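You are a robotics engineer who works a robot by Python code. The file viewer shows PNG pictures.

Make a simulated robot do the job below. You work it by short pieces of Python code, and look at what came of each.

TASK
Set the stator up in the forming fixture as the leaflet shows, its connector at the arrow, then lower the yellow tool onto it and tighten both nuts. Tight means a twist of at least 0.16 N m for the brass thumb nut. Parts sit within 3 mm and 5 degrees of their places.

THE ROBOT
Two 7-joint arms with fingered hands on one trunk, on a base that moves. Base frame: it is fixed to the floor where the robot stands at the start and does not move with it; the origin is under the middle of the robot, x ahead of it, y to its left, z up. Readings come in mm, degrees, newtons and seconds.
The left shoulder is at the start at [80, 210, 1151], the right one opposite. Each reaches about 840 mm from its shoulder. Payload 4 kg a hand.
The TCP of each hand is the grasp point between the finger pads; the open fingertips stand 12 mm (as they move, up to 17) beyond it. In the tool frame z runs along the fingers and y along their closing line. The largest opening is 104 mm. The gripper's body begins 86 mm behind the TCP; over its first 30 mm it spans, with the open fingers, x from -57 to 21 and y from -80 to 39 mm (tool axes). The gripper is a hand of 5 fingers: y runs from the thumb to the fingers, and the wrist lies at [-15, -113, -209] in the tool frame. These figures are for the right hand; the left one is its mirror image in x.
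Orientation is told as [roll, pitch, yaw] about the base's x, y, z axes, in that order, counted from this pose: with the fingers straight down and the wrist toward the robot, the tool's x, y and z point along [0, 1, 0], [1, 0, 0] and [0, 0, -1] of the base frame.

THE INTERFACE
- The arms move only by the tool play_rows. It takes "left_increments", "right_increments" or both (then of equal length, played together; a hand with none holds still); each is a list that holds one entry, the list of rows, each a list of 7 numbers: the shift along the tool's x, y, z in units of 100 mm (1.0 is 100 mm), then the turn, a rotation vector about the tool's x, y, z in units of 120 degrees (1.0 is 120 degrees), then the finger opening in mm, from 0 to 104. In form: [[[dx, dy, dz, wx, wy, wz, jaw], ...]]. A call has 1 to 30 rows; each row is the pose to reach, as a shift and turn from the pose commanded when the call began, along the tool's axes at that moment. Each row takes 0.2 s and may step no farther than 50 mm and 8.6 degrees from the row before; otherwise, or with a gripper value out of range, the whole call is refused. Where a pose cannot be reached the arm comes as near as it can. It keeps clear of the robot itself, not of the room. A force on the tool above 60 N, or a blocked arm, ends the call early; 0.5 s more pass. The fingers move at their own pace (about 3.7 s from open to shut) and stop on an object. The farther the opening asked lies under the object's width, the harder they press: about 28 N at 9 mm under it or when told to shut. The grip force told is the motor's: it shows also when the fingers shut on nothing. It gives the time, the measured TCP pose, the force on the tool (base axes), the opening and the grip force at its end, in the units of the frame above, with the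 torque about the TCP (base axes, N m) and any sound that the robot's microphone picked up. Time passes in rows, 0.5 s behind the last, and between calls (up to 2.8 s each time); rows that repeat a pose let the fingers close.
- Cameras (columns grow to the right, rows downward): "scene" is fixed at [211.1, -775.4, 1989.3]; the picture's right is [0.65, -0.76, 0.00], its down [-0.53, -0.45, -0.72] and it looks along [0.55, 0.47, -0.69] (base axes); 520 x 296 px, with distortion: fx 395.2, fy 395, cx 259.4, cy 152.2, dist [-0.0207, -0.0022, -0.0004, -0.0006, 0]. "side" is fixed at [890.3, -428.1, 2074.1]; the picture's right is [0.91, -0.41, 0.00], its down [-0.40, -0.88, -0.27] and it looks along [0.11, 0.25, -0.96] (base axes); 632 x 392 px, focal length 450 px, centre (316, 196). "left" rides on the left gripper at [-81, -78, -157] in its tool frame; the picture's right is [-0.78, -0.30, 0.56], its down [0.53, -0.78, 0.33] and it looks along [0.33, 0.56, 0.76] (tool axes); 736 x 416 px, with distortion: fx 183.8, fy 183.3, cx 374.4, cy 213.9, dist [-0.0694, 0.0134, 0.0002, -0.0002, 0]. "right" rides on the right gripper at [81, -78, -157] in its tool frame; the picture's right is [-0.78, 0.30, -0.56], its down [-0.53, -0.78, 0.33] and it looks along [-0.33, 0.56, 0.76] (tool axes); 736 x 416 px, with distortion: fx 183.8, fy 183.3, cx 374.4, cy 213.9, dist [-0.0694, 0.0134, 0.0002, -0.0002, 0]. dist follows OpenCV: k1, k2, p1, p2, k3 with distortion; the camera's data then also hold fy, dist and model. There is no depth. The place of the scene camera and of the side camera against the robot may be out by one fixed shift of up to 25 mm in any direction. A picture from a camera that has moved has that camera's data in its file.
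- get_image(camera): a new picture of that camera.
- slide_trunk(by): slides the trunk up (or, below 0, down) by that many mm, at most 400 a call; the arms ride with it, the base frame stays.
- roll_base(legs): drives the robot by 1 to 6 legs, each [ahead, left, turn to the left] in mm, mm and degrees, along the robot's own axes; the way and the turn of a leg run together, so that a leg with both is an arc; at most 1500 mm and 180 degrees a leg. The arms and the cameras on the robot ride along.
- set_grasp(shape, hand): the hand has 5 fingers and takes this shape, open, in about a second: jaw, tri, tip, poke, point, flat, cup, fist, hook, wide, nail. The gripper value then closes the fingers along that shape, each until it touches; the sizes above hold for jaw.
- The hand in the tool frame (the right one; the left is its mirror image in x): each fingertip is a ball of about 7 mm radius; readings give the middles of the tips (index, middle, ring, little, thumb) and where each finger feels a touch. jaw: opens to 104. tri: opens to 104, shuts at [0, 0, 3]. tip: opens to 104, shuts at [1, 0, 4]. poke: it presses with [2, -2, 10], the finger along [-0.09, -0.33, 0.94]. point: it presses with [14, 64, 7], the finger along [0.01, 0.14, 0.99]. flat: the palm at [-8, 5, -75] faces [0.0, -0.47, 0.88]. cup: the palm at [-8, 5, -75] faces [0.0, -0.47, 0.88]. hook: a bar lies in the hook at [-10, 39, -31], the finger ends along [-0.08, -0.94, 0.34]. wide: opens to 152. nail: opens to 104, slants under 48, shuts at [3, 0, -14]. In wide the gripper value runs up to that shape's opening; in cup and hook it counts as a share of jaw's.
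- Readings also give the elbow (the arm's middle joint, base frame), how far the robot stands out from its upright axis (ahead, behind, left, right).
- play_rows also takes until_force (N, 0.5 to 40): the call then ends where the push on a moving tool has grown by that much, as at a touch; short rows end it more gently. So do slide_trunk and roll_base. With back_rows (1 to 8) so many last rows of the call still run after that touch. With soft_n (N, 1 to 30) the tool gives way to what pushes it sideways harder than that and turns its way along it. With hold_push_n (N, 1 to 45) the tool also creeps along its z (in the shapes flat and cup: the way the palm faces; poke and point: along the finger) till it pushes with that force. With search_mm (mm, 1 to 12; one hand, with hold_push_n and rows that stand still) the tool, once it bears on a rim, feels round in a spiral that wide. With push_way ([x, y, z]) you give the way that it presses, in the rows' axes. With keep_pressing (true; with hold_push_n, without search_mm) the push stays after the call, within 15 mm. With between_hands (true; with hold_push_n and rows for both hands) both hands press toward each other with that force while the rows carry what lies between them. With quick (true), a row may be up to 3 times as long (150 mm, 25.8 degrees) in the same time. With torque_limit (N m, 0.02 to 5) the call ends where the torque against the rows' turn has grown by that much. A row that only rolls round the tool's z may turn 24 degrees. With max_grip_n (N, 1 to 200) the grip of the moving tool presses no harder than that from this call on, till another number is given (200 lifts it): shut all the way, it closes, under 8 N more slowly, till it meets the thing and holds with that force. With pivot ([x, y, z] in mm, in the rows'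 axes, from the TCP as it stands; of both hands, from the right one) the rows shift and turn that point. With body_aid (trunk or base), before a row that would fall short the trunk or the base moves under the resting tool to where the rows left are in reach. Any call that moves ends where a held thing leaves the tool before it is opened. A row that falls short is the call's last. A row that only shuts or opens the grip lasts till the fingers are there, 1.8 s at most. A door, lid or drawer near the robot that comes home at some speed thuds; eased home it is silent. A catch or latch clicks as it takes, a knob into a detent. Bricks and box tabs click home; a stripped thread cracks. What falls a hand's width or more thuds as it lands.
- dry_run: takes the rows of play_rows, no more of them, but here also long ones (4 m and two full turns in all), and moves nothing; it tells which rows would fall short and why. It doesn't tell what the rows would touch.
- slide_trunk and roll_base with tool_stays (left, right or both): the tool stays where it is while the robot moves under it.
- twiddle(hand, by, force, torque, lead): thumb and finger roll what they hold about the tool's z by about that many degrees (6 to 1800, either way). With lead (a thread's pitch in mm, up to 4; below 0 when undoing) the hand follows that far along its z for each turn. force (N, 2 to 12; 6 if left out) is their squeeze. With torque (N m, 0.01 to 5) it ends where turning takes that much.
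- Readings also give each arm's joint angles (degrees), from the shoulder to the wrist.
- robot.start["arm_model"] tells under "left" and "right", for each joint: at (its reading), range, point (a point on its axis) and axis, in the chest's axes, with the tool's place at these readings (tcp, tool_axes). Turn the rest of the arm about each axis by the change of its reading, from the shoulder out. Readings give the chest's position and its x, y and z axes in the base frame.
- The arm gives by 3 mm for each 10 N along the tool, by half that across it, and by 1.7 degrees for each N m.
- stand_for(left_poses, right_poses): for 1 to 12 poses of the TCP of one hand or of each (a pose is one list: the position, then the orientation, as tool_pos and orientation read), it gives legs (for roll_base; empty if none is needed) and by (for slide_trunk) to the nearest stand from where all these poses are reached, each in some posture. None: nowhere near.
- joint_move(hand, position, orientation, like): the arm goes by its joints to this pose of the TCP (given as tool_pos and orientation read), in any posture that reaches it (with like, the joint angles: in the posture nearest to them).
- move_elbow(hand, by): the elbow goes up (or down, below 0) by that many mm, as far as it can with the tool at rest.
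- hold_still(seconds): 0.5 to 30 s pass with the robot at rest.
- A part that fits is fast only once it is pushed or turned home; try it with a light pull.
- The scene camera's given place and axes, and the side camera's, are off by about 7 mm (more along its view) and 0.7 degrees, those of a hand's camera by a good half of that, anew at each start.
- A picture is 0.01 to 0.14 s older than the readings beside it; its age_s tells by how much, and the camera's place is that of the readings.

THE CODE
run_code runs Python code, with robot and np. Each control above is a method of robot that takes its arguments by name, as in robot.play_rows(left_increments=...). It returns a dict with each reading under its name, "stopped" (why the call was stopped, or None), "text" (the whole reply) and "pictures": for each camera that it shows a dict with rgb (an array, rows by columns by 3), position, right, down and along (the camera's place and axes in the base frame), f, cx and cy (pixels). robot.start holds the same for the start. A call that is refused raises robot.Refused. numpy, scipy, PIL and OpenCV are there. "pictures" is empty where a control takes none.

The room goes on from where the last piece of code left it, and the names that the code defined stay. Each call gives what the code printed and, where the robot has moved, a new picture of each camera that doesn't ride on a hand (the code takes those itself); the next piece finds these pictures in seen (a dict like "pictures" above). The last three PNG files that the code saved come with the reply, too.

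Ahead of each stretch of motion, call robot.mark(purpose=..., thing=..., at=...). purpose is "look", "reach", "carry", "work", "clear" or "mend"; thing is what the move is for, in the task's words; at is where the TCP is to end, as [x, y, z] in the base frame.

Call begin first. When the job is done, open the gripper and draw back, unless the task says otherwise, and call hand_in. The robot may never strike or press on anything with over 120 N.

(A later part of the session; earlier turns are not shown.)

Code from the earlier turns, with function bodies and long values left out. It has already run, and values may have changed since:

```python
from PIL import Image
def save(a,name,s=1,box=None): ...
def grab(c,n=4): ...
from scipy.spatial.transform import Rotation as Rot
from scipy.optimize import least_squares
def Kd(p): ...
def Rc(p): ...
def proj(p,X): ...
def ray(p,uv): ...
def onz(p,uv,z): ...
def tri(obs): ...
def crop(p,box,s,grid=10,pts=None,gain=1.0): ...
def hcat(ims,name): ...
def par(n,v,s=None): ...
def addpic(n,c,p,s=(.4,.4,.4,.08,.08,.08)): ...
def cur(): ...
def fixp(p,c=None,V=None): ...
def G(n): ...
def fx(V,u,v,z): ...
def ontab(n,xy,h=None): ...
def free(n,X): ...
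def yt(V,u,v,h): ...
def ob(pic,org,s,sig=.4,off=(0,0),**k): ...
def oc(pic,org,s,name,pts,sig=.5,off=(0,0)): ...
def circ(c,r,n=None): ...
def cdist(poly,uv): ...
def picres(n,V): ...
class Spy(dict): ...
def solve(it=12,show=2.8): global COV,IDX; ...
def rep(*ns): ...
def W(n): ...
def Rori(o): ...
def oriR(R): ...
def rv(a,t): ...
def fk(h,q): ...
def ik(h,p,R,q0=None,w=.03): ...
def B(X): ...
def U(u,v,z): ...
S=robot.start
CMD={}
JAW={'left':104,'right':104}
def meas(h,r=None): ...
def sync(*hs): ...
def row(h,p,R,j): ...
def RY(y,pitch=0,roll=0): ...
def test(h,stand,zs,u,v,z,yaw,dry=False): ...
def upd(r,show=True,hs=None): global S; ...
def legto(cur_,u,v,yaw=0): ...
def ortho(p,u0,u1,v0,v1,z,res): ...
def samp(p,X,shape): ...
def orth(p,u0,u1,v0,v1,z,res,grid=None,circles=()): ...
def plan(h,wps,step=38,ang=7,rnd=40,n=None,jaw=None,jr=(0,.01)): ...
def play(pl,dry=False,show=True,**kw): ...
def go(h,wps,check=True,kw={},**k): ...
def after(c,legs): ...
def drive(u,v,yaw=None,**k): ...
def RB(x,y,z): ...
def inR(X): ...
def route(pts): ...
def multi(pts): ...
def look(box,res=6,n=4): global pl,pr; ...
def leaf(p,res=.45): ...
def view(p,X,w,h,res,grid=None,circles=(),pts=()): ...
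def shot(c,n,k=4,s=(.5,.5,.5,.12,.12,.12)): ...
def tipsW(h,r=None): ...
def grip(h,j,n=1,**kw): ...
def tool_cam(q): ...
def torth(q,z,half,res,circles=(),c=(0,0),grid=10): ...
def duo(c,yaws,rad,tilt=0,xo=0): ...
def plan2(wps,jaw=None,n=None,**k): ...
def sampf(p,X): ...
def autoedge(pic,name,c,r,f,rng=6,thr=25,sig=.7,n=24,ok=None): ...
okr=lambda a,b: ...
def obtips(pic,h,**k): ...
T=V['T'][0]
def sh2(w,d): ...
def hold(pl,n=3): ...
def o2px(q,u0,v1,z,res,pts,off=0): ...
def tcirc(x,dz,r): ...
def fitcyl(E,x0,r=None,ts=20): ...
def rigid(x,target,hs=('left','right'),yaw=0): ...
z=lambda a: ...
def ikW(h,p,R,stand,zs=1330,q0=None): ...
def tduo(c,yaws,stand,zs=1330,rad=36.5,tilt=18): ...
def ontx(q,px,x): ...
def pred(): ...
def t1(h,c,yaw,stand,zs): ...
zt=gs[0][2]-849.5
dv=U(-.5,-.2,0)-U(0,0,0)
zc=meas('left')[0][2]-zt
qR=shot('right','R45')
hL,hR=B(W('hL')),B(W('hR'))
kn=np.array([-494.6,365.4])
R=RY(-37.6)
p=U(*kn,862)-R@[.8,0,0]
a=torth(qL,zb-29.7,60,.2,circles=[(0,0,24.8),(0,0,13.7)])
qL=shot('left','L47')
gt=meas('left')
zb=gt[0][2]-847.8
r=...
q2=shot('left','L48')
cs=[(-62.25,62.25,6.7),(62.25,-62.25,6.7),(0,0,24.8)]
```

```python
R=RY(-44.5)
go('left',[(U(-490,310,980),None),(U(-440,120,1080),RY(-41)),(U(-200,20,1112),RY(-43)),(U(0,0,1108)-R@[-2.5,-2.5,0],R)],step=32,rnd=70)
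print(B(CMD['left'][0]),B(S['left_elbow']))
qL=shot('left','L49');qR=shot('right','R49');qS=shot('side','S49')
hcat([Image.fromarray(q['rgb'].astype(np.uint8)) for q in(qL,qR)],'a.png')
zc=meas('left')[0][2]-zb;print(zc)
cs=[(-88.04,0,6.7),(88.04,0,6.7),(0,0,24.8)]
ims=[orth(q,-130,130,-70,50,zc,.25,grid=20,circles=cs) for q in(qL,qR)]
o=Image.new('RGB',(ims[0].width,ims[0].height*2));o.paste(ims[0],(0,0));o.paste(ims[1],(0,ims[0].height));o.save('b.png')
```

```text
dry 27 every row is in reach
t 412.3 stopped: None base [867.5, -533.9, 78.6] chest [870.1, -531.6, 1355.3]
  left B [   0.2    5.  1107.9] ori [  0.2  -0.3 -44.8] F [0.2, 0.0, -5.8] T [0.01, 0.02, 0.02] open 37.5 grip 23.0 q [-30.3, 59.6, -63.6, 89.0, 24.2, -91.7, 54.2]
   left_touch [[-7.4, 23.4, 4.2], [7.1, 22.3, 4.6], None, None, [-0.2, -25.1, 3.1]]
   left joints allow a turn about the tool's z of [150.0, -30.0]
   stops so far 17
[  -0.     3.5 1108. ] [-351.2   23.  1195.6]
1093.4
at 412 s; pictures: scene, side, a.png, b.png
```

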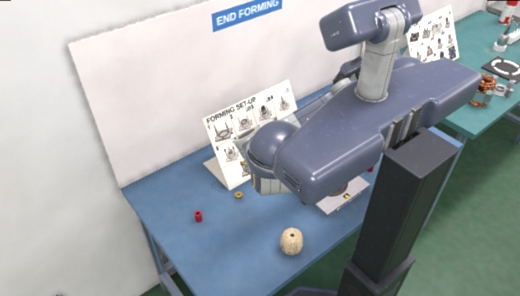

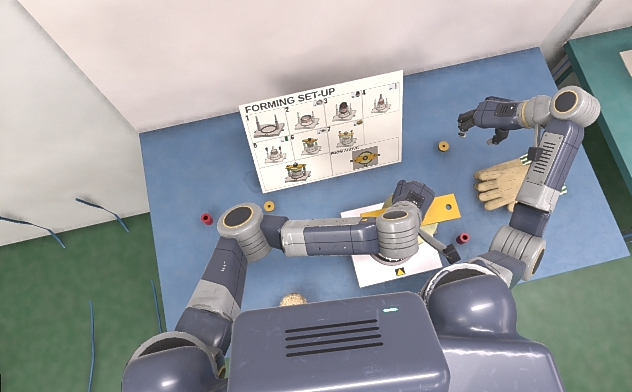

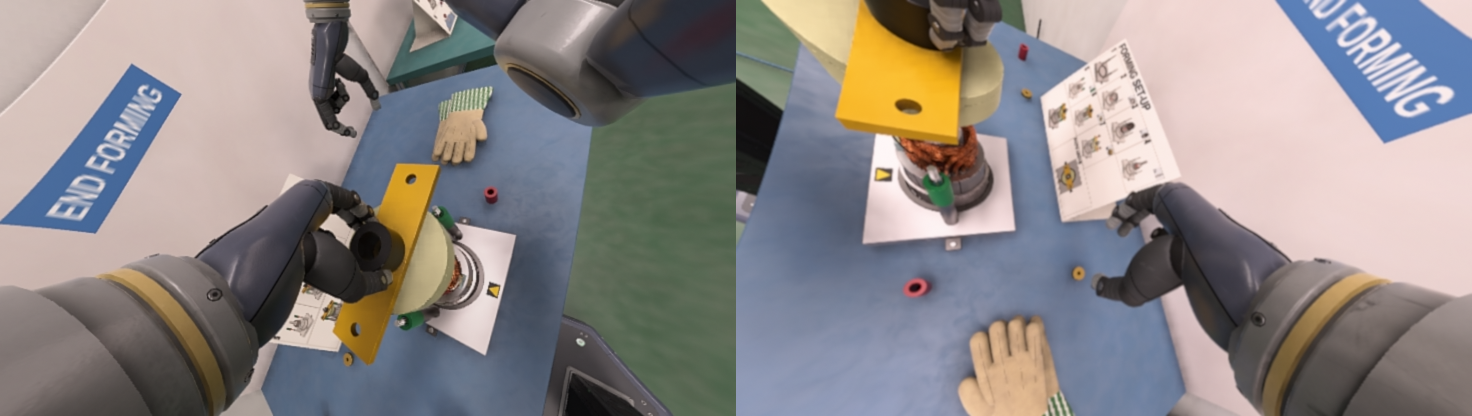

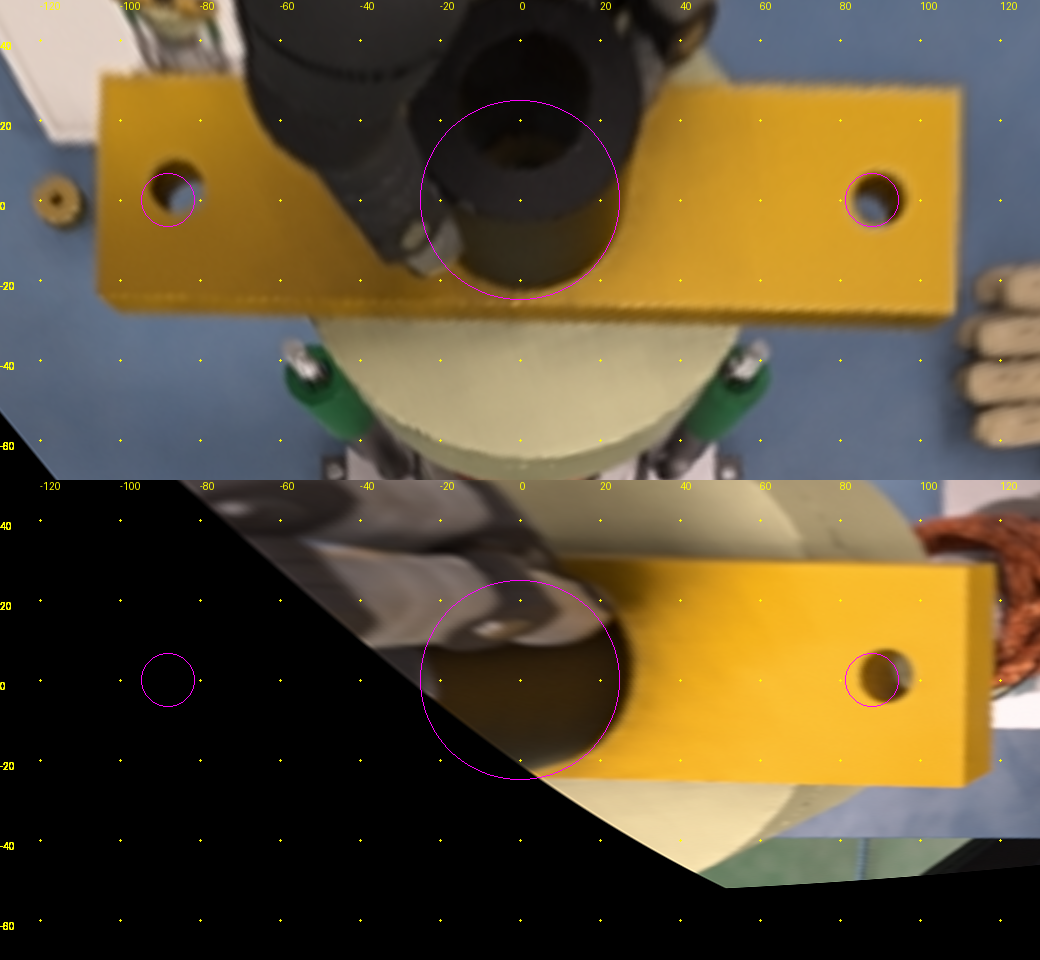

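```python
print([B(onz(qL,px,1005.5)) for px in o2px(qL,-130,50,zc,.25,[(293,350),(758,350)])])
# bar model from L45
q=G('L45');k0=B(W('knob'))
M=np.array([B(onz(q,px,847.8)) for px in o2px(q,k0[0]-125,k0[1]+80,845,.3,[(705,298),(1295,221),(625,210),(1350,120),(1373,308),(650,399)],off=589)])
cM=M[:2].mean(0);aM=np.arctan2(*(M[1]-M[0])[1::-1]);M=Rot.from_euler('z',-aM).apply(M-cM);print(M,np.degrees(aM))
def fitbar(obs,x0):
    def f(x):
        X=np.array([U(*y) for y in Rot.from_rotvec(np.radians(x[3:])).apply(M)+x[:3]])
        return np.concatenate([(proj(q,X[ix])-px).ravel() for q,ix,px in obs])
    s=least_squares(f,x0);print(s.x,np.abs(s.fun).mean().round(2),np.sqrt(np.diag(np.linalg.inv(s.jac.T@s.jac)))*.4);return s.x
oL=(qL,[0,1,2,3,4,5],o2px(qL,-130,50,zc,.25,[(177,187),(880,199),(102,74),(962,88),(955,314),(97,295)]))
oR=(qR,[1,3,4],o2px(qR,-130,50,zc,.25,[(886,196),(966,85),(962,307)]))
fitbar([oL],[0,0,zc,0,0,0]);xb=fitbar([oL,oR],[0,0,zc,0,0,0])
hcat([orth(G(n),-30,30,-30,30,1036,.13,grid=10,circles=[(0,0,12.5)]) for n in('L40','R40','R45')],'a.png')
```

```text
[array([ -88.5,   -1.1, 1005.5]), array([  87.1,   -1.1, 1005.5])]
[[ -88.1   -0.     0. ]
 [  88.1    0.     0. ]
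 [-108.3   28.9    0. ]
 [ 108.2   27.6    0. ]
 [ 107.7  -28.5    0. ]
 [-108.2  -27.6    0. ]] 7.435559538320201
[   1.4    2.3 1092.6   -0.1   -0.9   -1.4] 0.12 [0.6 0.2 0.3 0.7 0.6 0.4]
[   2.2    2.5 1092.3    0.5    0.1   -0.8] 0.28 [0.2 0.2 0.3 0.4 0.1 0.1]
at 412 s; pictures: a.png
```

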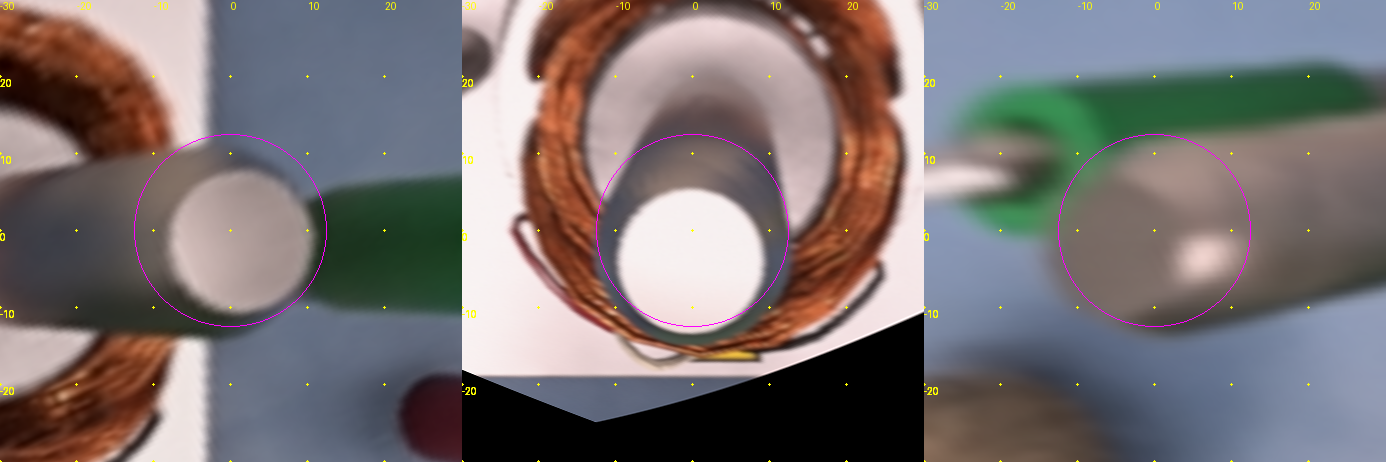

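```python
sync();x=np.r_[1.9,2.4,1092.4,0,0]
w1=rigid(x,(-.4,-1,1090),('left',),yaw=1.0)['left'];w2=rigid(x,(-.4,-.7,982),('left',),yaw=1.0)['left']
r=go('left',[w1,w2],step=7,rnd=1,kw=dict(until_force=6))
qL=shot('left','L50');qR=shot('right','R50')
hcat([crop(qL,(280,130,540,390),2.8),crop(qR,(100,30,320,270),3)],'a.png')
zc=meas('left')[0][2]-15.5;print(zc)
cs=[(-88.04,0,6.7),(88.04,0,6.7),(0,0,24.8)]
ims=[orth(q,-130,130,-70,50,zc,.25,grid=20,circles=cs) for q in(qL,qR)]
o=Image.new('RGB',(ims[0].width,ims[0].height*2));o.paste(ims[0],(0,0));o.paste(ims[1],(0,ims[0].height));o.save('b.png')
```

```text
dry 19 every row is in reach
t 417.6 stopped: stopped in row 19 (left hand): the force on the tool changed by as much as was asked; the commanded pose now lies on the row's line, as far along as the tool got base [867.5, -533.8, 78.6] chest [870.1, -531.4, 1355.7]
  left B [  -1.     1.  1003.3] ori [  0.4   0.1 -43.9] F [0.8, 2.0, -4.7] T [-0.01, 0.02, 0.03] open 37.8 grip 23.7 q [-28.1, 48.1, -71.1, 83.6, 14.1, -79.2, 57.7]
   left_touch [[-7.8, 23.3, 4.0], [7.6, 22.1, 2.7], None, None, [0.4, -24.7, 3.6]]
   left joints allow a turn about the tool's z of [140.0, -60.0]
   stops so far 17
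   stopped in row 19 (left hand) the force on the tool changed by as much as was asked; the commanded pose now lies on the row's line, as far along as the tool got
987.8
at 418 s; pictures: scene, side, a.png, b.png
```

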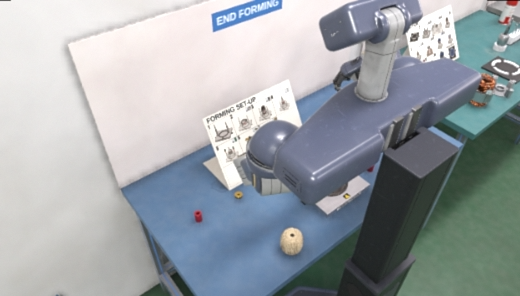

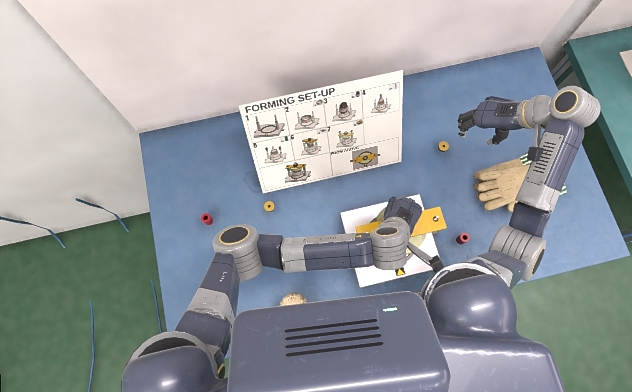

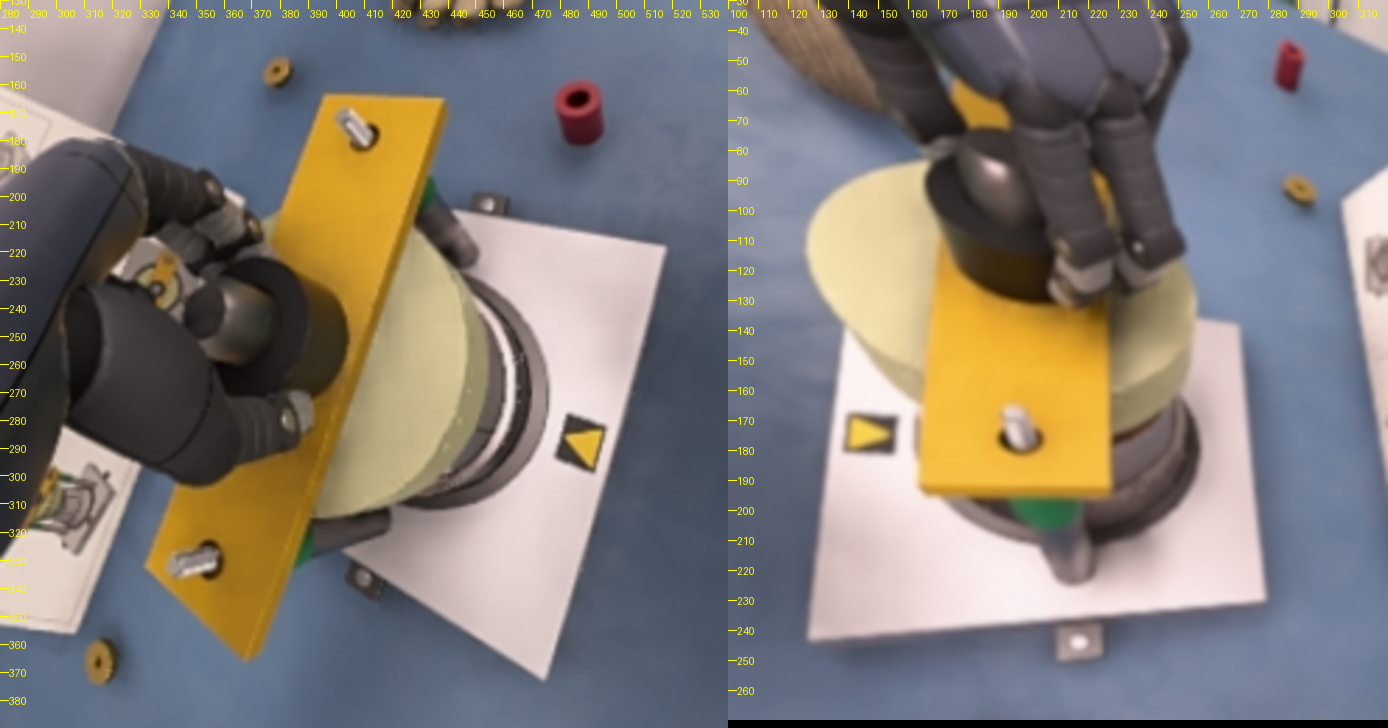

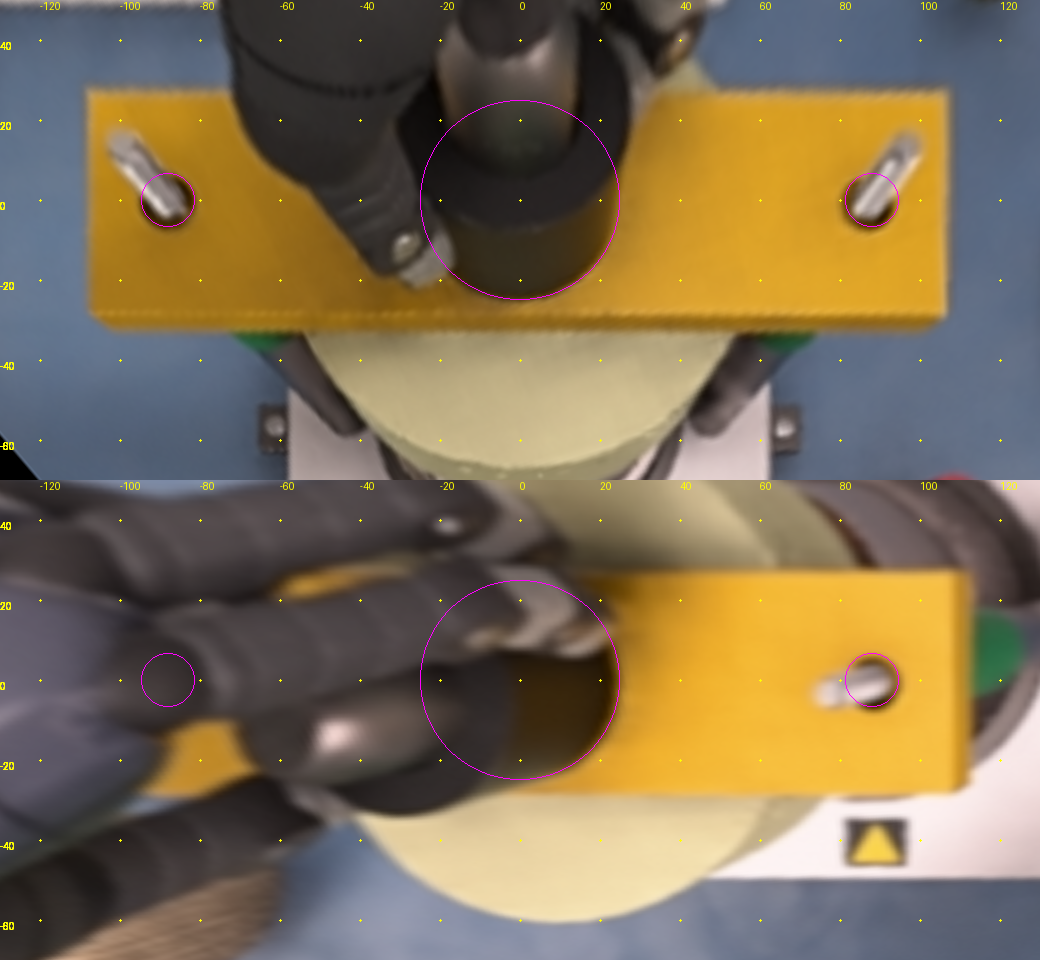

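```python
p,R=CMD['left']
r=play(hold({'left':plan('left',[(p+[0,0,-4.5],None)],step=3)},2))
qR=shot('right','R51');qL=shot('left','L51')
zc=meas('left')[0][2]-15.5;print(zc)
hcat([view(q,U(88.04,0,960),90,150,.2,grid=10,circles=[(U(88.04,0,975.5),12.5),(U(88.04,0,zc),6.7)]) for q in(qR,G('R45'),G('L40'))],'a.png')
view(G('L31'),U(-88.04,0,990),30,50,.06,grid=2).save('b.png')
def t2(h,c,yaw,stand,zs):
    q,e,el,wr=ikW(h,U(*c),RY(yaw),stand,zs,S[h+'_joint angles']);print(' ',h[0],c,yaw,stand,zs,'err %.1f'%e,q.round(),'elb',el.round())
for stand,zs in[((-256,-287),1355),((-256,-287),1440),((-256,-370),1355),((-150,-400),1355),((0,-430),1355)]:
    for y in(20,45): t2('right',(88,0,1010),y,stand,zs)
    t2('left',(-88,0,1010),-40,stand,zs)
```

```text
t 419.1 stopped: None base [867.5, -533.9, 78.6] chest [869.0, -531.1, 1355.6]
  left B [  -1.3    2.1 1002.2] ori [  0.2  -0.2 -43.9] F [-2.1, 1.5, 6.6] T [-0.06, 0.06, 0.03] open 38.1 grip 24.2 q [-28.1, 47.9, -71.1, 83.2, 14.0, -78.6, 57.5]
   left_mean force [-1.45, 1.5, 4.79]
   left_touch [[-8.0, 22.8, 4.4], [7.8, 20.9, 2.7], None, None, [1.8, -24.2, 3.0]]
   right_mean force [0.2, -0.37, 0.44]
   left joints allow a turn about the tool's z of [140.0, -60.0]
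   stops so far 17
986.7
  r (88, 0, 1010) 20 (-256, -287) 1355 err 0.0 [-29. -26.  74. 122.  56. -89. -48.] elb [   1. -332. 1087.]
  r (88, 0, 1010) 45 (-256, -287) 1355 err 4.3 [ 107.   10.  -54.  112.   51. -115.  -75.] elb [ -11. -233. 1058.]
  l (-88, 0, 1010) -40 (-256, -287) 1355 err 0.0 [ -9.  51. -89. 101.  18. -83.  67.] elb [-449.   27. 1166.]
  r (88, 0, 1010) 20 (-256, -287) 1440 err 0.1 [ -6. -22.  51. 111.  49. -79. -63.] elb [ -50. -328. 1166.]
  r (88, 0, 1010) 45 (-256, -287) 1440 err 0.0 [-43. -34.  74. 102.  67. -80. -74.] elb [  56. -343. 1193.]
  l (-88, 0, 1010) -40 (-256, -287) 1440 err 0.0 [-28.  13. -46.  91. -12. -70.  37.] elb [-454. -151. 1145.]
  r (88, 0, 1010) 20 (-256, -370) 1355 err 0.0 [ 52.   6.  -8. 113.  34. -99. -53.] elb [ -35. -282. 1055.]
  r (88, 0, 1010) 45 (-256, -370) 1355 err 0.0 [  76.   18.  -36.  103.   50. -106.  -66.] elb [  31. -281. 1065.]
  l (-88, 0, 1010) -40 (-256, -370) 1355 err 0.0 [ -5.  49. -79.  92.  20. -76.  50.] elb [-466.  -66. 1154.]
  r (88, 0, 1010) 20 (-150, -400) 1355 err 0.0 [ -9.  -0.  30. 119.  23. -89. -35.] elb [  52. -338. 1055.]
  r (88, 0, 1010) 45 (-150, -400) 1355 err 0.0 [ 62.  11. -40. 111.  41. -99. -53.] elb [ 101. -311. 1058.]
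  l (-88, 0, 1010) -40 (-150, -400) 1355 err 0.0 [ 17.  29. -70. 104.  15. -78.  22.] elb [-419. -191. 1089.]
  r (88, 0, 1010) 20 (0, -430) 1355 err 0.0 [ 32.   7. -50. 115.   5. -82.   1.] elb [ 235. -336. 1056.]
  r (88, 0, 1010) 45 (0, -430) 1355 err 0.0 [ 59.  37. -88. 110.  42. -70.  -4.] elb [ 374. -274. 1116.]
  l (-88, 0, 1010) -40 (0, -430) 1355 err 0.0 [ 54.  20. -73. 111.  29. -79. -11.] elb [-302. -305. 1072.]
at 419 s; pictures: scene, side, a.png, b.png
```

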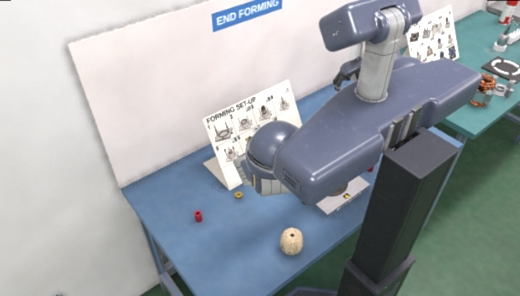

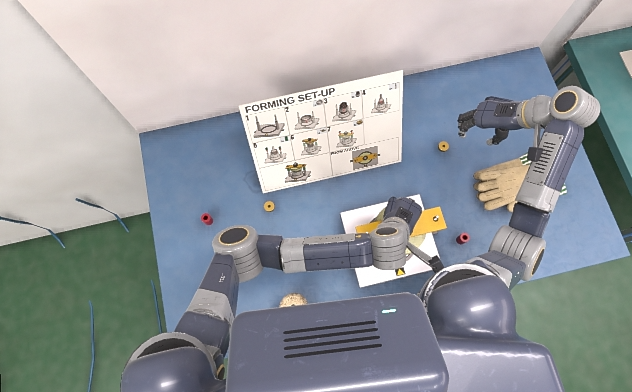

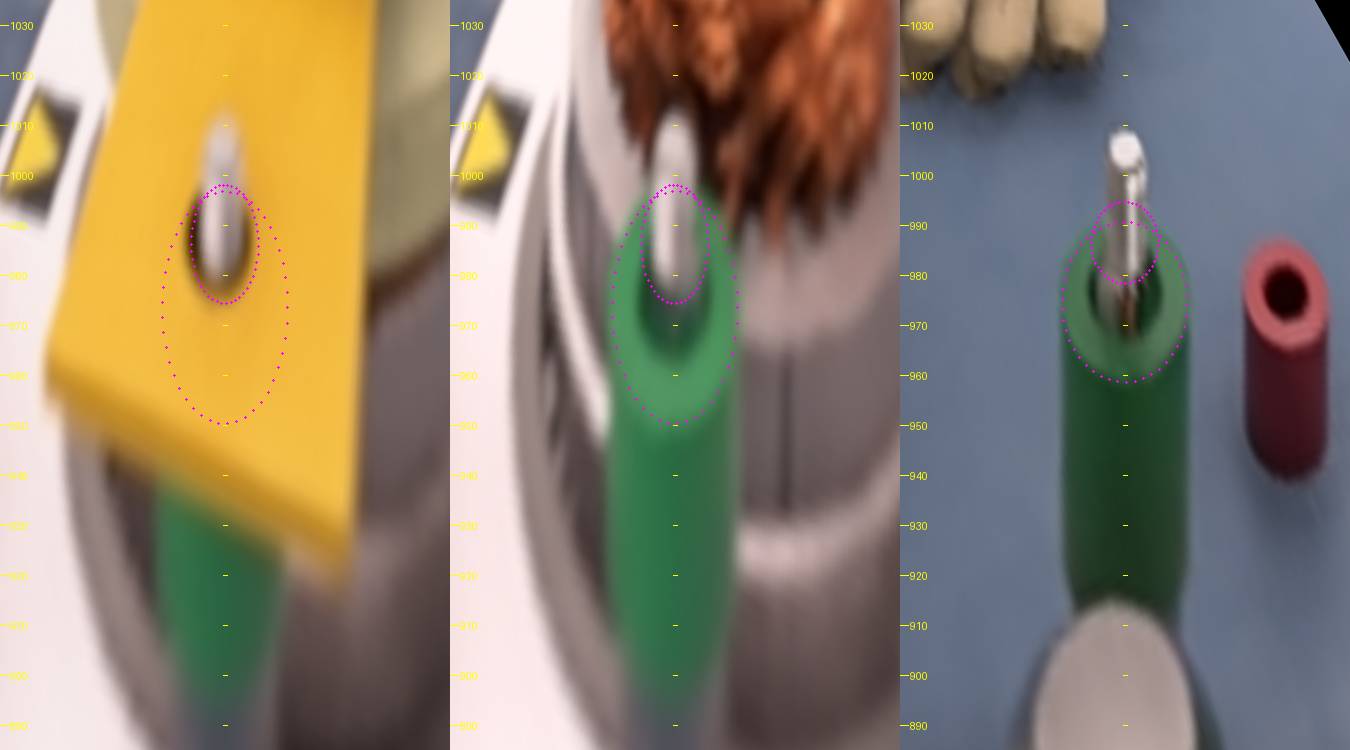

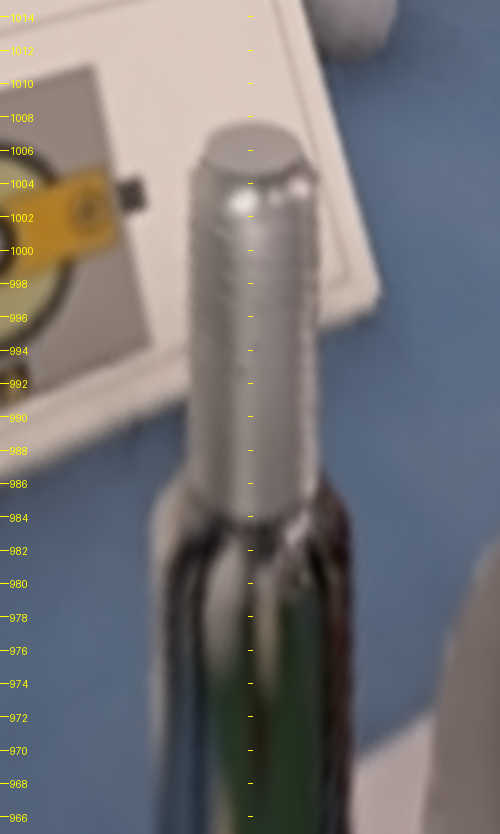

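```python
robot.mark(purpose='clear',thing='yellow tool',at=list(U(-60,30,1080)))
p,R=CMD['left'];play({'left':[(p+[0,0,2.5],R,72)]},show=False);sync();print(S['left_opening'],S.get('left_touch'))
go('left',[(CMD['left'][0]+[0,0,75],None),(U(-110,50,1078),RY(-55))],rnd=15)
upd(robot.set_grasp(shape='tip',hand='left'),False);upd(robot.set_grasp(shape='tip',hand='right'),False);JAW['left']=JAW['right']=104;sync()
qL=shot('left','L52');qR=shot('right','R52')
hcat([Image.fromarray(q['rgb'].astype(np.uint8)) for q in(qL,qR)],'a.png')
n1=np.array([-309.8,177.7]);n2=B(W('nut2'))[:2]
robot.mark(purpose='reach',thing='brass thumb nuts',at=list(U(*n1,813)))
pl={'left':plan('left',[(U(*n1,920),RY(-85)),(U(*n1,845),None)],jaw=46,rnd=50),'right':plan('right',[(U(*n2,920),RY(10)),(U(*n2,845),None)],jaw=46,rnd=50)}
if play(pl,dry=True): play(pl)
print(S['left_fingertips'],S['right_fingertips'])
qL=shot('left','L53');qR=shot('right','R53')
hcat([Image.fromarray(q['rgb'].astype(np.uint8)) for q in(qL,qR)],'b.png')
hcat([orth(q,n[0]-40,n[0]+40,n[1]-40,n[1]+40,814,.13,grid=10,circles=[(*n,15),(*n,4)]) for q,n in((qL,n1),(qR,n2))],'c.png')
```

```text
72.5 None
dry 8 every row is in reach
t 422.6 stopped: None base [867.5, -533.9, 78.6] chest [866.8, -531.7, 1354.9]
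  left B [-110.1   50.6 1080.4] ori [ -0.3   0.1 -54.9] F [-1.0, 0.4, -0.1] T [0.0, 0.01, -0.04] open 72.3 grip 0.1 q [-1.2, 47.6, -69.6, 105.8, 29.6, -84.2, 31.8]
   left joints allow a turn about the tool's z of [190.0, -50.0]
   stops so far 17
dry 12 every row is in reach
t 429.7 stopped: None base [867.5, -533.9, 78.6] chest [867.8, -530.8, 1355.2]
  left B [-309.   177.7  843.2] ori [  0.2  -0.3 -85. ] F [-0.4, 0.2, 0.1] T [-0.02, -0.01, 0.0] open 45.7 grip 0.0 q [35.2, 38.1, -80.0, 62.8, 75.0, -56.2, -69.8]
  right B [233.5 235.4 847. ] ori [0.  0.  9.9] F [0.8, 0.8, 0.2] T [-0.02, 0.0, 0.02] open 42.3 grip 0.0 q [54.6, 38.1, -29.7, 41.5, 50.8, -53.2, -59.9]
   left joints allow a turn about the tool's z of [80.0, -220.0]
   right joints allow a turn about the tool's z of [130.0, -30.0]
   stops so far 17
[[0.5, 29.9, 4.0], [9.5, -3.8, -47.2], [25.2, -7.7, -55.0], [37.3, -7.7, -60.6], [-0.5, -31.0, 2.7]] [[-0.1, 29.6, 4.8], [-8.7, -3.7, -46.7], [-24.8, -6.5, -55.1], [-36.3, -8.0, -61.8], [-0.1, -30.9, 2.6]]
at 430 s; pictures: scene, side, a.png, b.png, c.png
```

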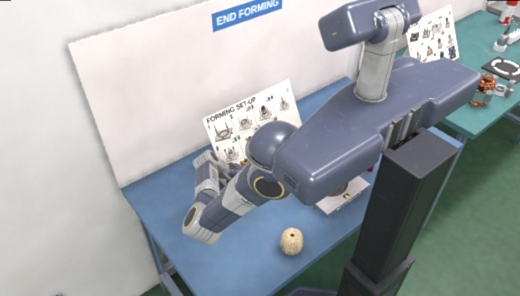

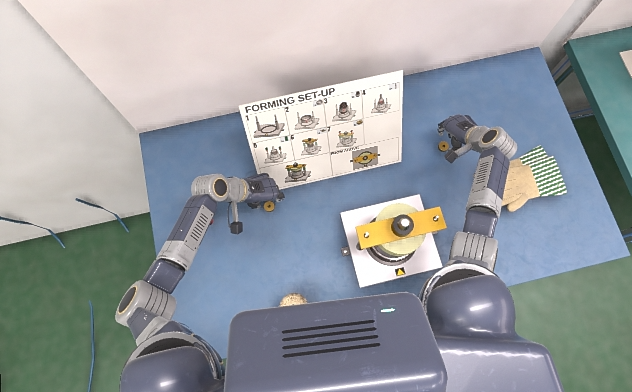

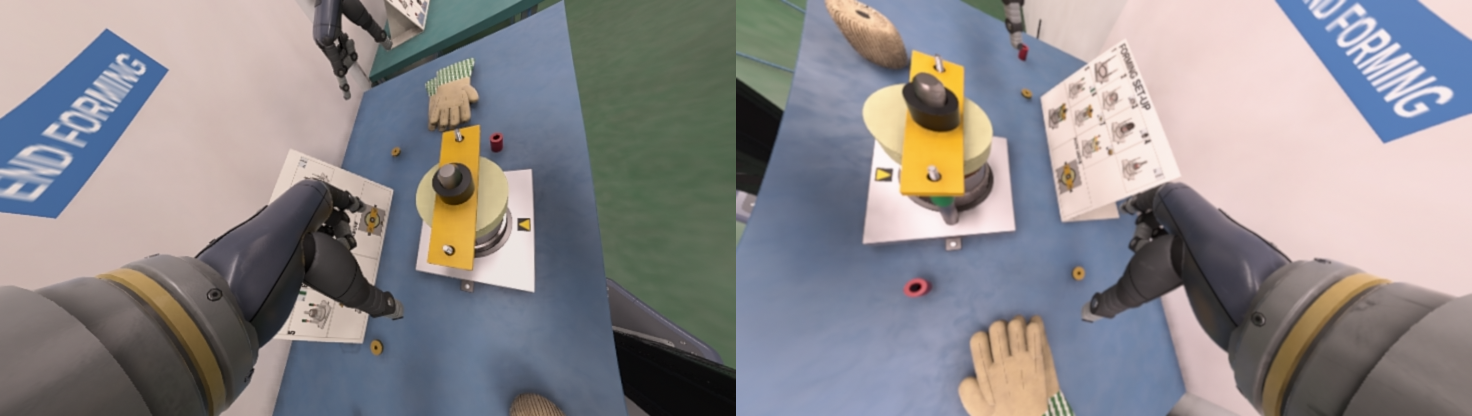

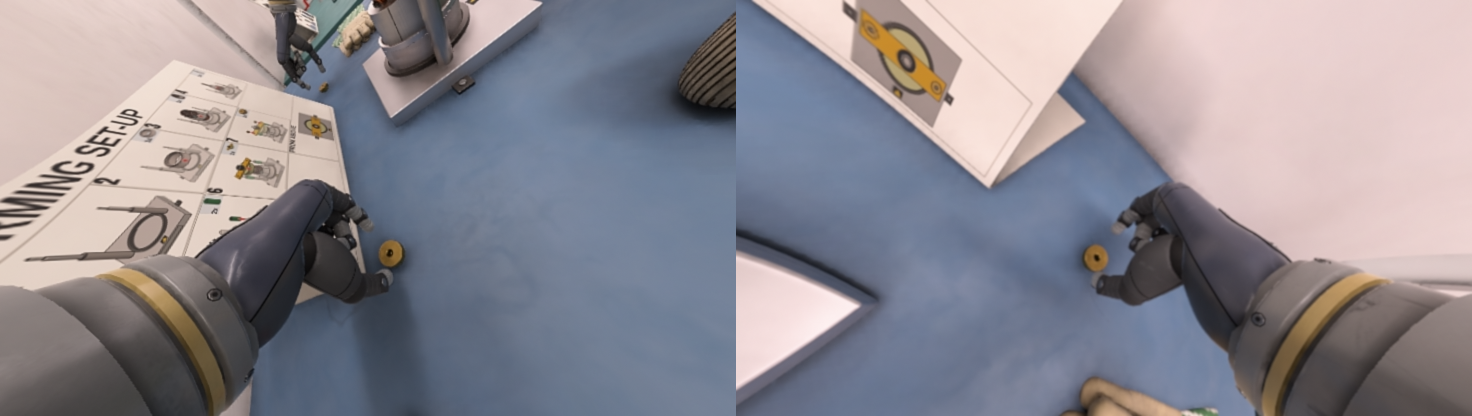

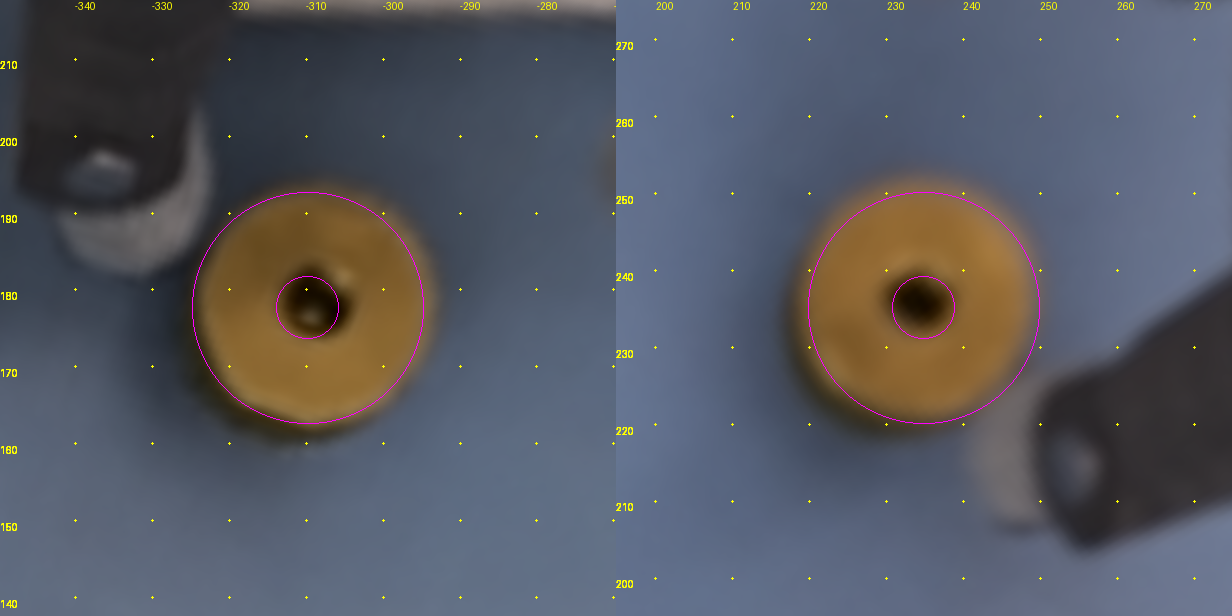

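```python
n1=np.array([-308.8,178.0]);n2=np.array([233.9,236.0])
ims=[]
for nm,n in(('L45',n1),('L53',n1),('L42',n1),('L53',n2)):
    q=dict(G(nm));q['rgb']=np.clip(255*(q['rgb']/255)**.6,0,255)
    ims.append(view(q,U(*n,805),44,90,.13,grid=5,circles=[(U(*n,814),15.7),(U(*n,801),15.7)]))
hcat(ims,'a.png');print(T,cur().keys())
```

```text
801.3449758034978 dict_keys(['cam_scene', 'cam_side', 'cam_left', 'cam_right', 'shift', 'fix', 'T', 'zP', 'ab', 'd', 'zS', 'zT', 'arv', 'hG', 'hN', 'hR', 'p_tabFL', 'p_tabBL', 'p_tabBR', 'p_tabFR', 'p_nut1', 'p_nut2', 'p_g1', 'p_g2', 'p_r1', 'p_r2', 'p_twine', 'p_lfTL', 'p_lfTR', 'p_lfBL', 'p_lfBR', 'p_mand', 'yt', 'yab', 'yh', 'yk', 'ring', 'hRing', 'rRing', 'pic_left0', 'pic_right0', 'pic_left1', 'pic_right1', 'pic_left2', 'pic_right2', 'pic_left3', 'pic_right3', 'pic_L4', 'ring2', 'pic_L5', 'pic_L6', 'pic_L7', 'pic_L8', 'pic_R8', 'pic_L9', 'pic_R9', 'ring3', 'pic_L10', 'pic_R10', 'pic_L11', 'pic_R11', 'rim', 'pic_L12', 'pic_R12', 'pic_L13', 'pic_R13', 'st', 'stg', 'pic_R14', 'pic_L14', 'pic_R15', 'pic_R16', 'pic_R17', 'pic_L17', 'pic_R18', 'pic_R19', 'pic_R20', 'pic_L21', 'pic_R21', 'pic_L22', 'pic_R22', 'pic_L23', 'pic_R23', 'pic_L24', 'pic_R24', 'pic_L25', 'pic_R25', 'pic_L26', 'pic_R26', 'pic_L27', 'pic_R27', 'pic_L28', 'pic_R28', 'pic_L29', 'pic_R29', 'pic_L30', 'pic_R30', 'pic_L31', 'pic_R31', 'pic_R32', 'pic_R33', 'pic_L34', 'pic_R34', 'pic_L35', 'pic_R35', 'pic_L36', 'pic_R36', 'pic_L37', 'pic_L38', 'pic_R38', 'pic_L39', 'pic_R39', 'pic_L40', 'pic_R40', 'pic_L41', 'pic_R41', 'pic_L42', 'pic_L43', 'pic_R43', 'pic_L44', 'pic_R44', 'pic_L45', 'pic_R45', 'pic_L46', 'pic_L47', 'pic_L48', 'pic_L49', 'pic_R49', 'pic_L50', 'pic_R50', 'pic_R51', 'pic_L51', 'pic_L52', 'pic_R52', 'pic_L53', 'pic_R53'])
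at 430 s; pictures: a.png
```

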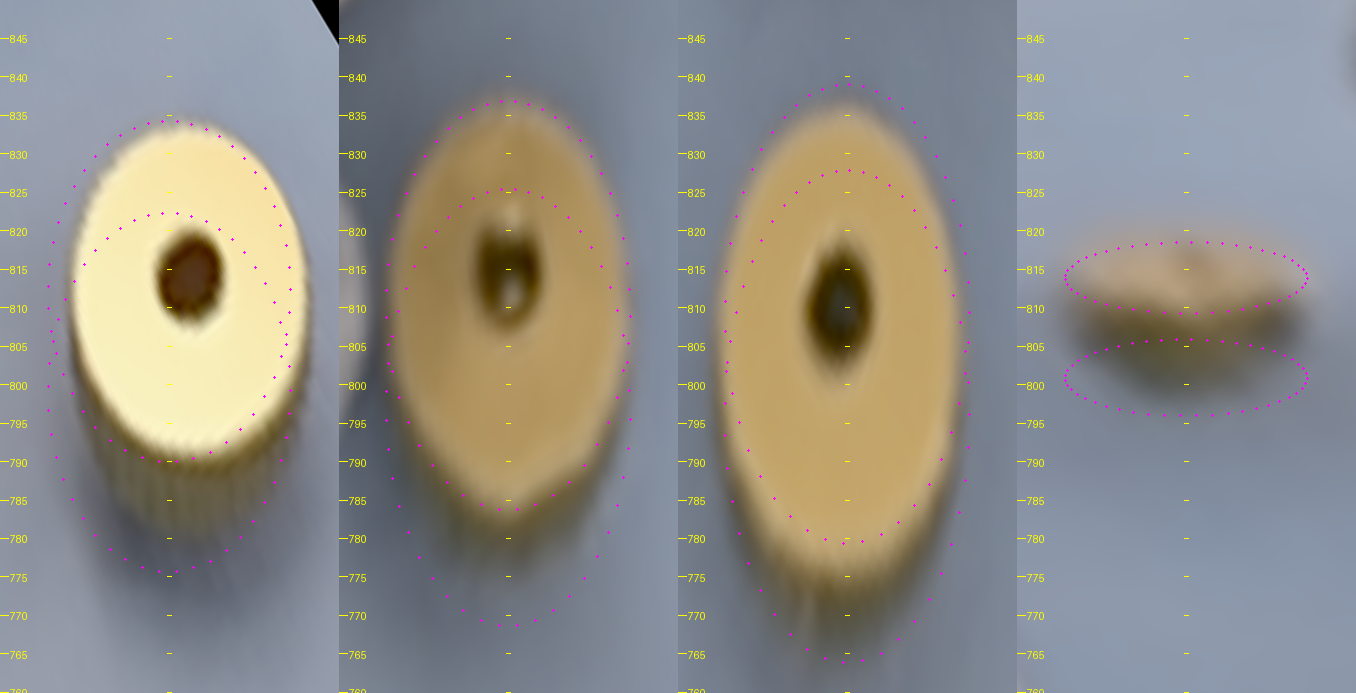

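```python
sync();RL,RR=RY(-85),RY(10)
tg={'left':(U(*n1,812.6)-RL@[0,-.5,0],RL),'right':(U(*n2,812.6)-RR@[0,-.5,0],RR)}
pl=plan2([sh2(tg,np.array([0,0,20.])),tg],step=10,rnd=3)
r=play(hold(pl,1),until_force=4)
for h in tg:print(h,'err',tg[h][1].T@(meas(h)[0]-tg[h][0]),S.get(h+'_touch'),S.get(h+'_mean force'))
qL=shot('left','L54');qR=shot('right','R54')
hcat([torth(q,meas(h)[0][2]-814,45,.14,circles=[(0,-.5,15.5),(0,-.5,4)]) for q,h in((qL,'left'),(qR,'right'))],'a.png')
```

```text
t 431.7 stopped: None base [867.5, -533.9, 78.6] chest [867.8, -530.9, 1355.3]
  left B [-309.1  178.1  812.9] ori [ -0.2   0.1 -85. ] F [0.6, 0.5, 0.2] T [0.0, 0.02, 0.0] open 45.7 grip 0.0 q [31.3, 36.9, -78.1, 56.0, 76.8, -53.7, -74.5]
  right B [234.8 236.8 812.1] ori [ 0.  -0.1  9.9] F [0.4, 0.8, 1.0] T [0.02, 0.04, 0.05] open 42.2 grip 0.1 q [51.5, 39.7, -27.5, 31.4, 55.1, -47.8, -67.2]
   right_touch [[3.3, 31.9, 12.8], None, None, None, None]
   left joints allow a turn about the tool's z of [60.0, -200.0]
   right joints allow a turn about the tool's z of [120.0, -20.0]
   stops so far 17
left err [ 0.1 -0.8 -0.3] None None
right err [-1.   0.1  0.5] [[3.3, 31.9, 12.8], None, None, None, None] None
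at 432 s; pictures: scene, side, a.png
```

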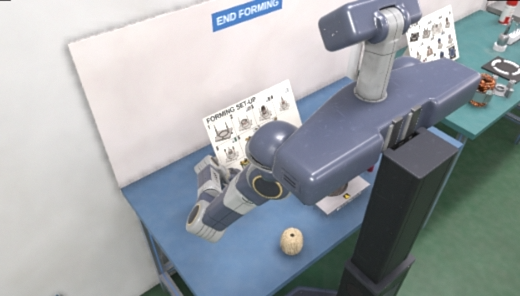

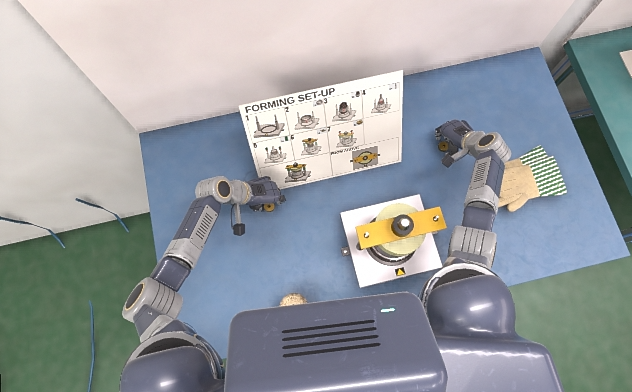

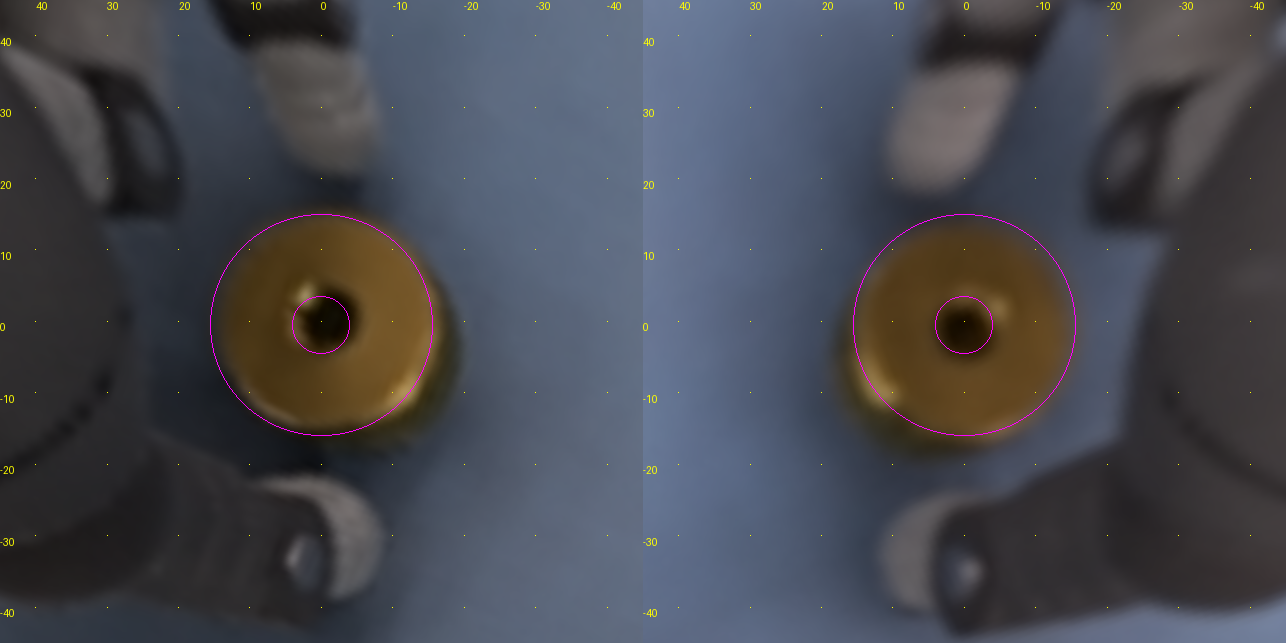

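```python
a={'left':CMD['left'][0]+RL@[-.9,.5,0],'right':CMD['right'][0]+[0,0,.7]}
r=play({h:[(a[h],CMD[h][1],46),(a[h],CMD[h][1],18),(a[h],CMD[h][1],18),(a[h],CMD[h][1],18)] for h in a},max_grip_n=8)
for h in a:print(S[h+'_fingertips'])
gn={h:meas(h) for h in a}
qL=shot('left','L55');qR=shot('right','R55')
hcat([torth(q,gn[h][0][2]-814,45,.14,circles=[(0,-.5,15.5),(0,-.5,4)]) for q,h in((qL,'left'),(qR,'right'))],'a.png')
if min(S['left_finger_force'],S['right_finger_force'])>4:
    robot.mark(purpose='carry',thing='brass thumb nuts',at=list(U(-88,0,1018)))
    pl={'left':plan('left',[(CMD['left'][0]+[0,0,60],None),(U(-144,100,1065),RY(-45))],rnd=40),'right':plan('right',[(CMD['right'][0]+[0,0,60],None),(U(130,150,1065),RY(45))],rnd=40)}
    if play(pl,dry=True): play(pl)
    qL=shot('left','L56');qR=shot('right','R56')
    hcat([torth(q,gn[h][0][2]-814,45,.14,circles=[(0,-.5,15.5),(0,-.5,4)]) for q,h in((qL,'left'),(qR,'right'))],'b.png')
```

```text
t 433.7 stopped: None base [867.5, -533.9, 78.6] chest [867.8, -530.7, 1355.2]
  left B [-306.9  177.1  812.7] ori [ -0.2   0.1 -85. ] F [-0.5, -0.4, 0.3] T [0.01, 0.02, 0.0] open 27.2 grip 8.0 q [31.3, 36.6, -78.2, 56.1, 76.6, -53.5, -74.4]
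  right B [234.8 236.9 811.8] ori [0.  0.  9.9] F [-0.7, -0.1, 0.2] T [0.01, -0.04, 0.02] open 26.1 grip 8.2 q [51.5, 39.8, -27.5, 31.2, 55.2, -47.8, -67.2]
   left_mean force [-0.01, 0.01, -0.12]
   left_touch [[-0.9, 15.2, 4.5], None, None, None, [-1.8, -13.9, 2.5]]
   right_mean force [-0.06, -0.04, 0.08]
   right_touch [[-0.3, 15.0, 4.2], None, None, None, [-1.8, -13.0, 2.7]]
   left joints allow a turn about the tool's z of [60.0, -200.0]
   right joints allow a turn about the tool's z of [120.0, -20.0]
   stops so far 17
[[-0.5, 19.5, 4.2], [9.3, -3.2, -54.8], [24.1, -6.3, -62.3], [35.3, -7.9, -67.9], [0.4, -19.7, 2.2]]
[[0.1, 19.6, 3.9], [-9.8, -3.0, -54.5], [-25.5, -6.6, -62.9], [-35.8, -7.9, -68.9], [-0.3, -20.2, 2.6]]
dry 11 every row is in reach
t 437.0 stopped: None base [867.5, -533.9, 78.6] chest [868.8, -530.9, 1354.8]
  left B [-146.6  100.3 1064.6] ori [  0.2   0.2 -45.2] F [0.4, -0.4, -0.3] T [0.04, -0.01, 0.01] open 27.2 grip 8.1 q [5.5, 45.1, -69.1, 104.2, 26.1, -83.7, 31.9]
  right B [ 130.2  149.4 1066. ] ori [-0.3  0.1 44.9] F [-0.6, 0.0, -1.0] T [-0.02, -0.01, -0.02] open 26.0 grip 8.1 q [67.0, 38.8, -35.7, 89.4, 60.2, -102.8, -56.9]
   left_touch [[1.1, 15.1, 3.9], None, None, None, [-0.6, -14.3, 2.4]]
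   right_touch [[-0.2, 15.5, 4.0], None, None, None, [-0.4, -14.2, 3.0]]
   left joints allow a turn about the tool's z of [190.0, -140.0]
   right joints allow a turn about the tool's z of [130.0, -140.0]
   stops so far 17
at 437 s; pictures: scene, side, a.png, b.png
```

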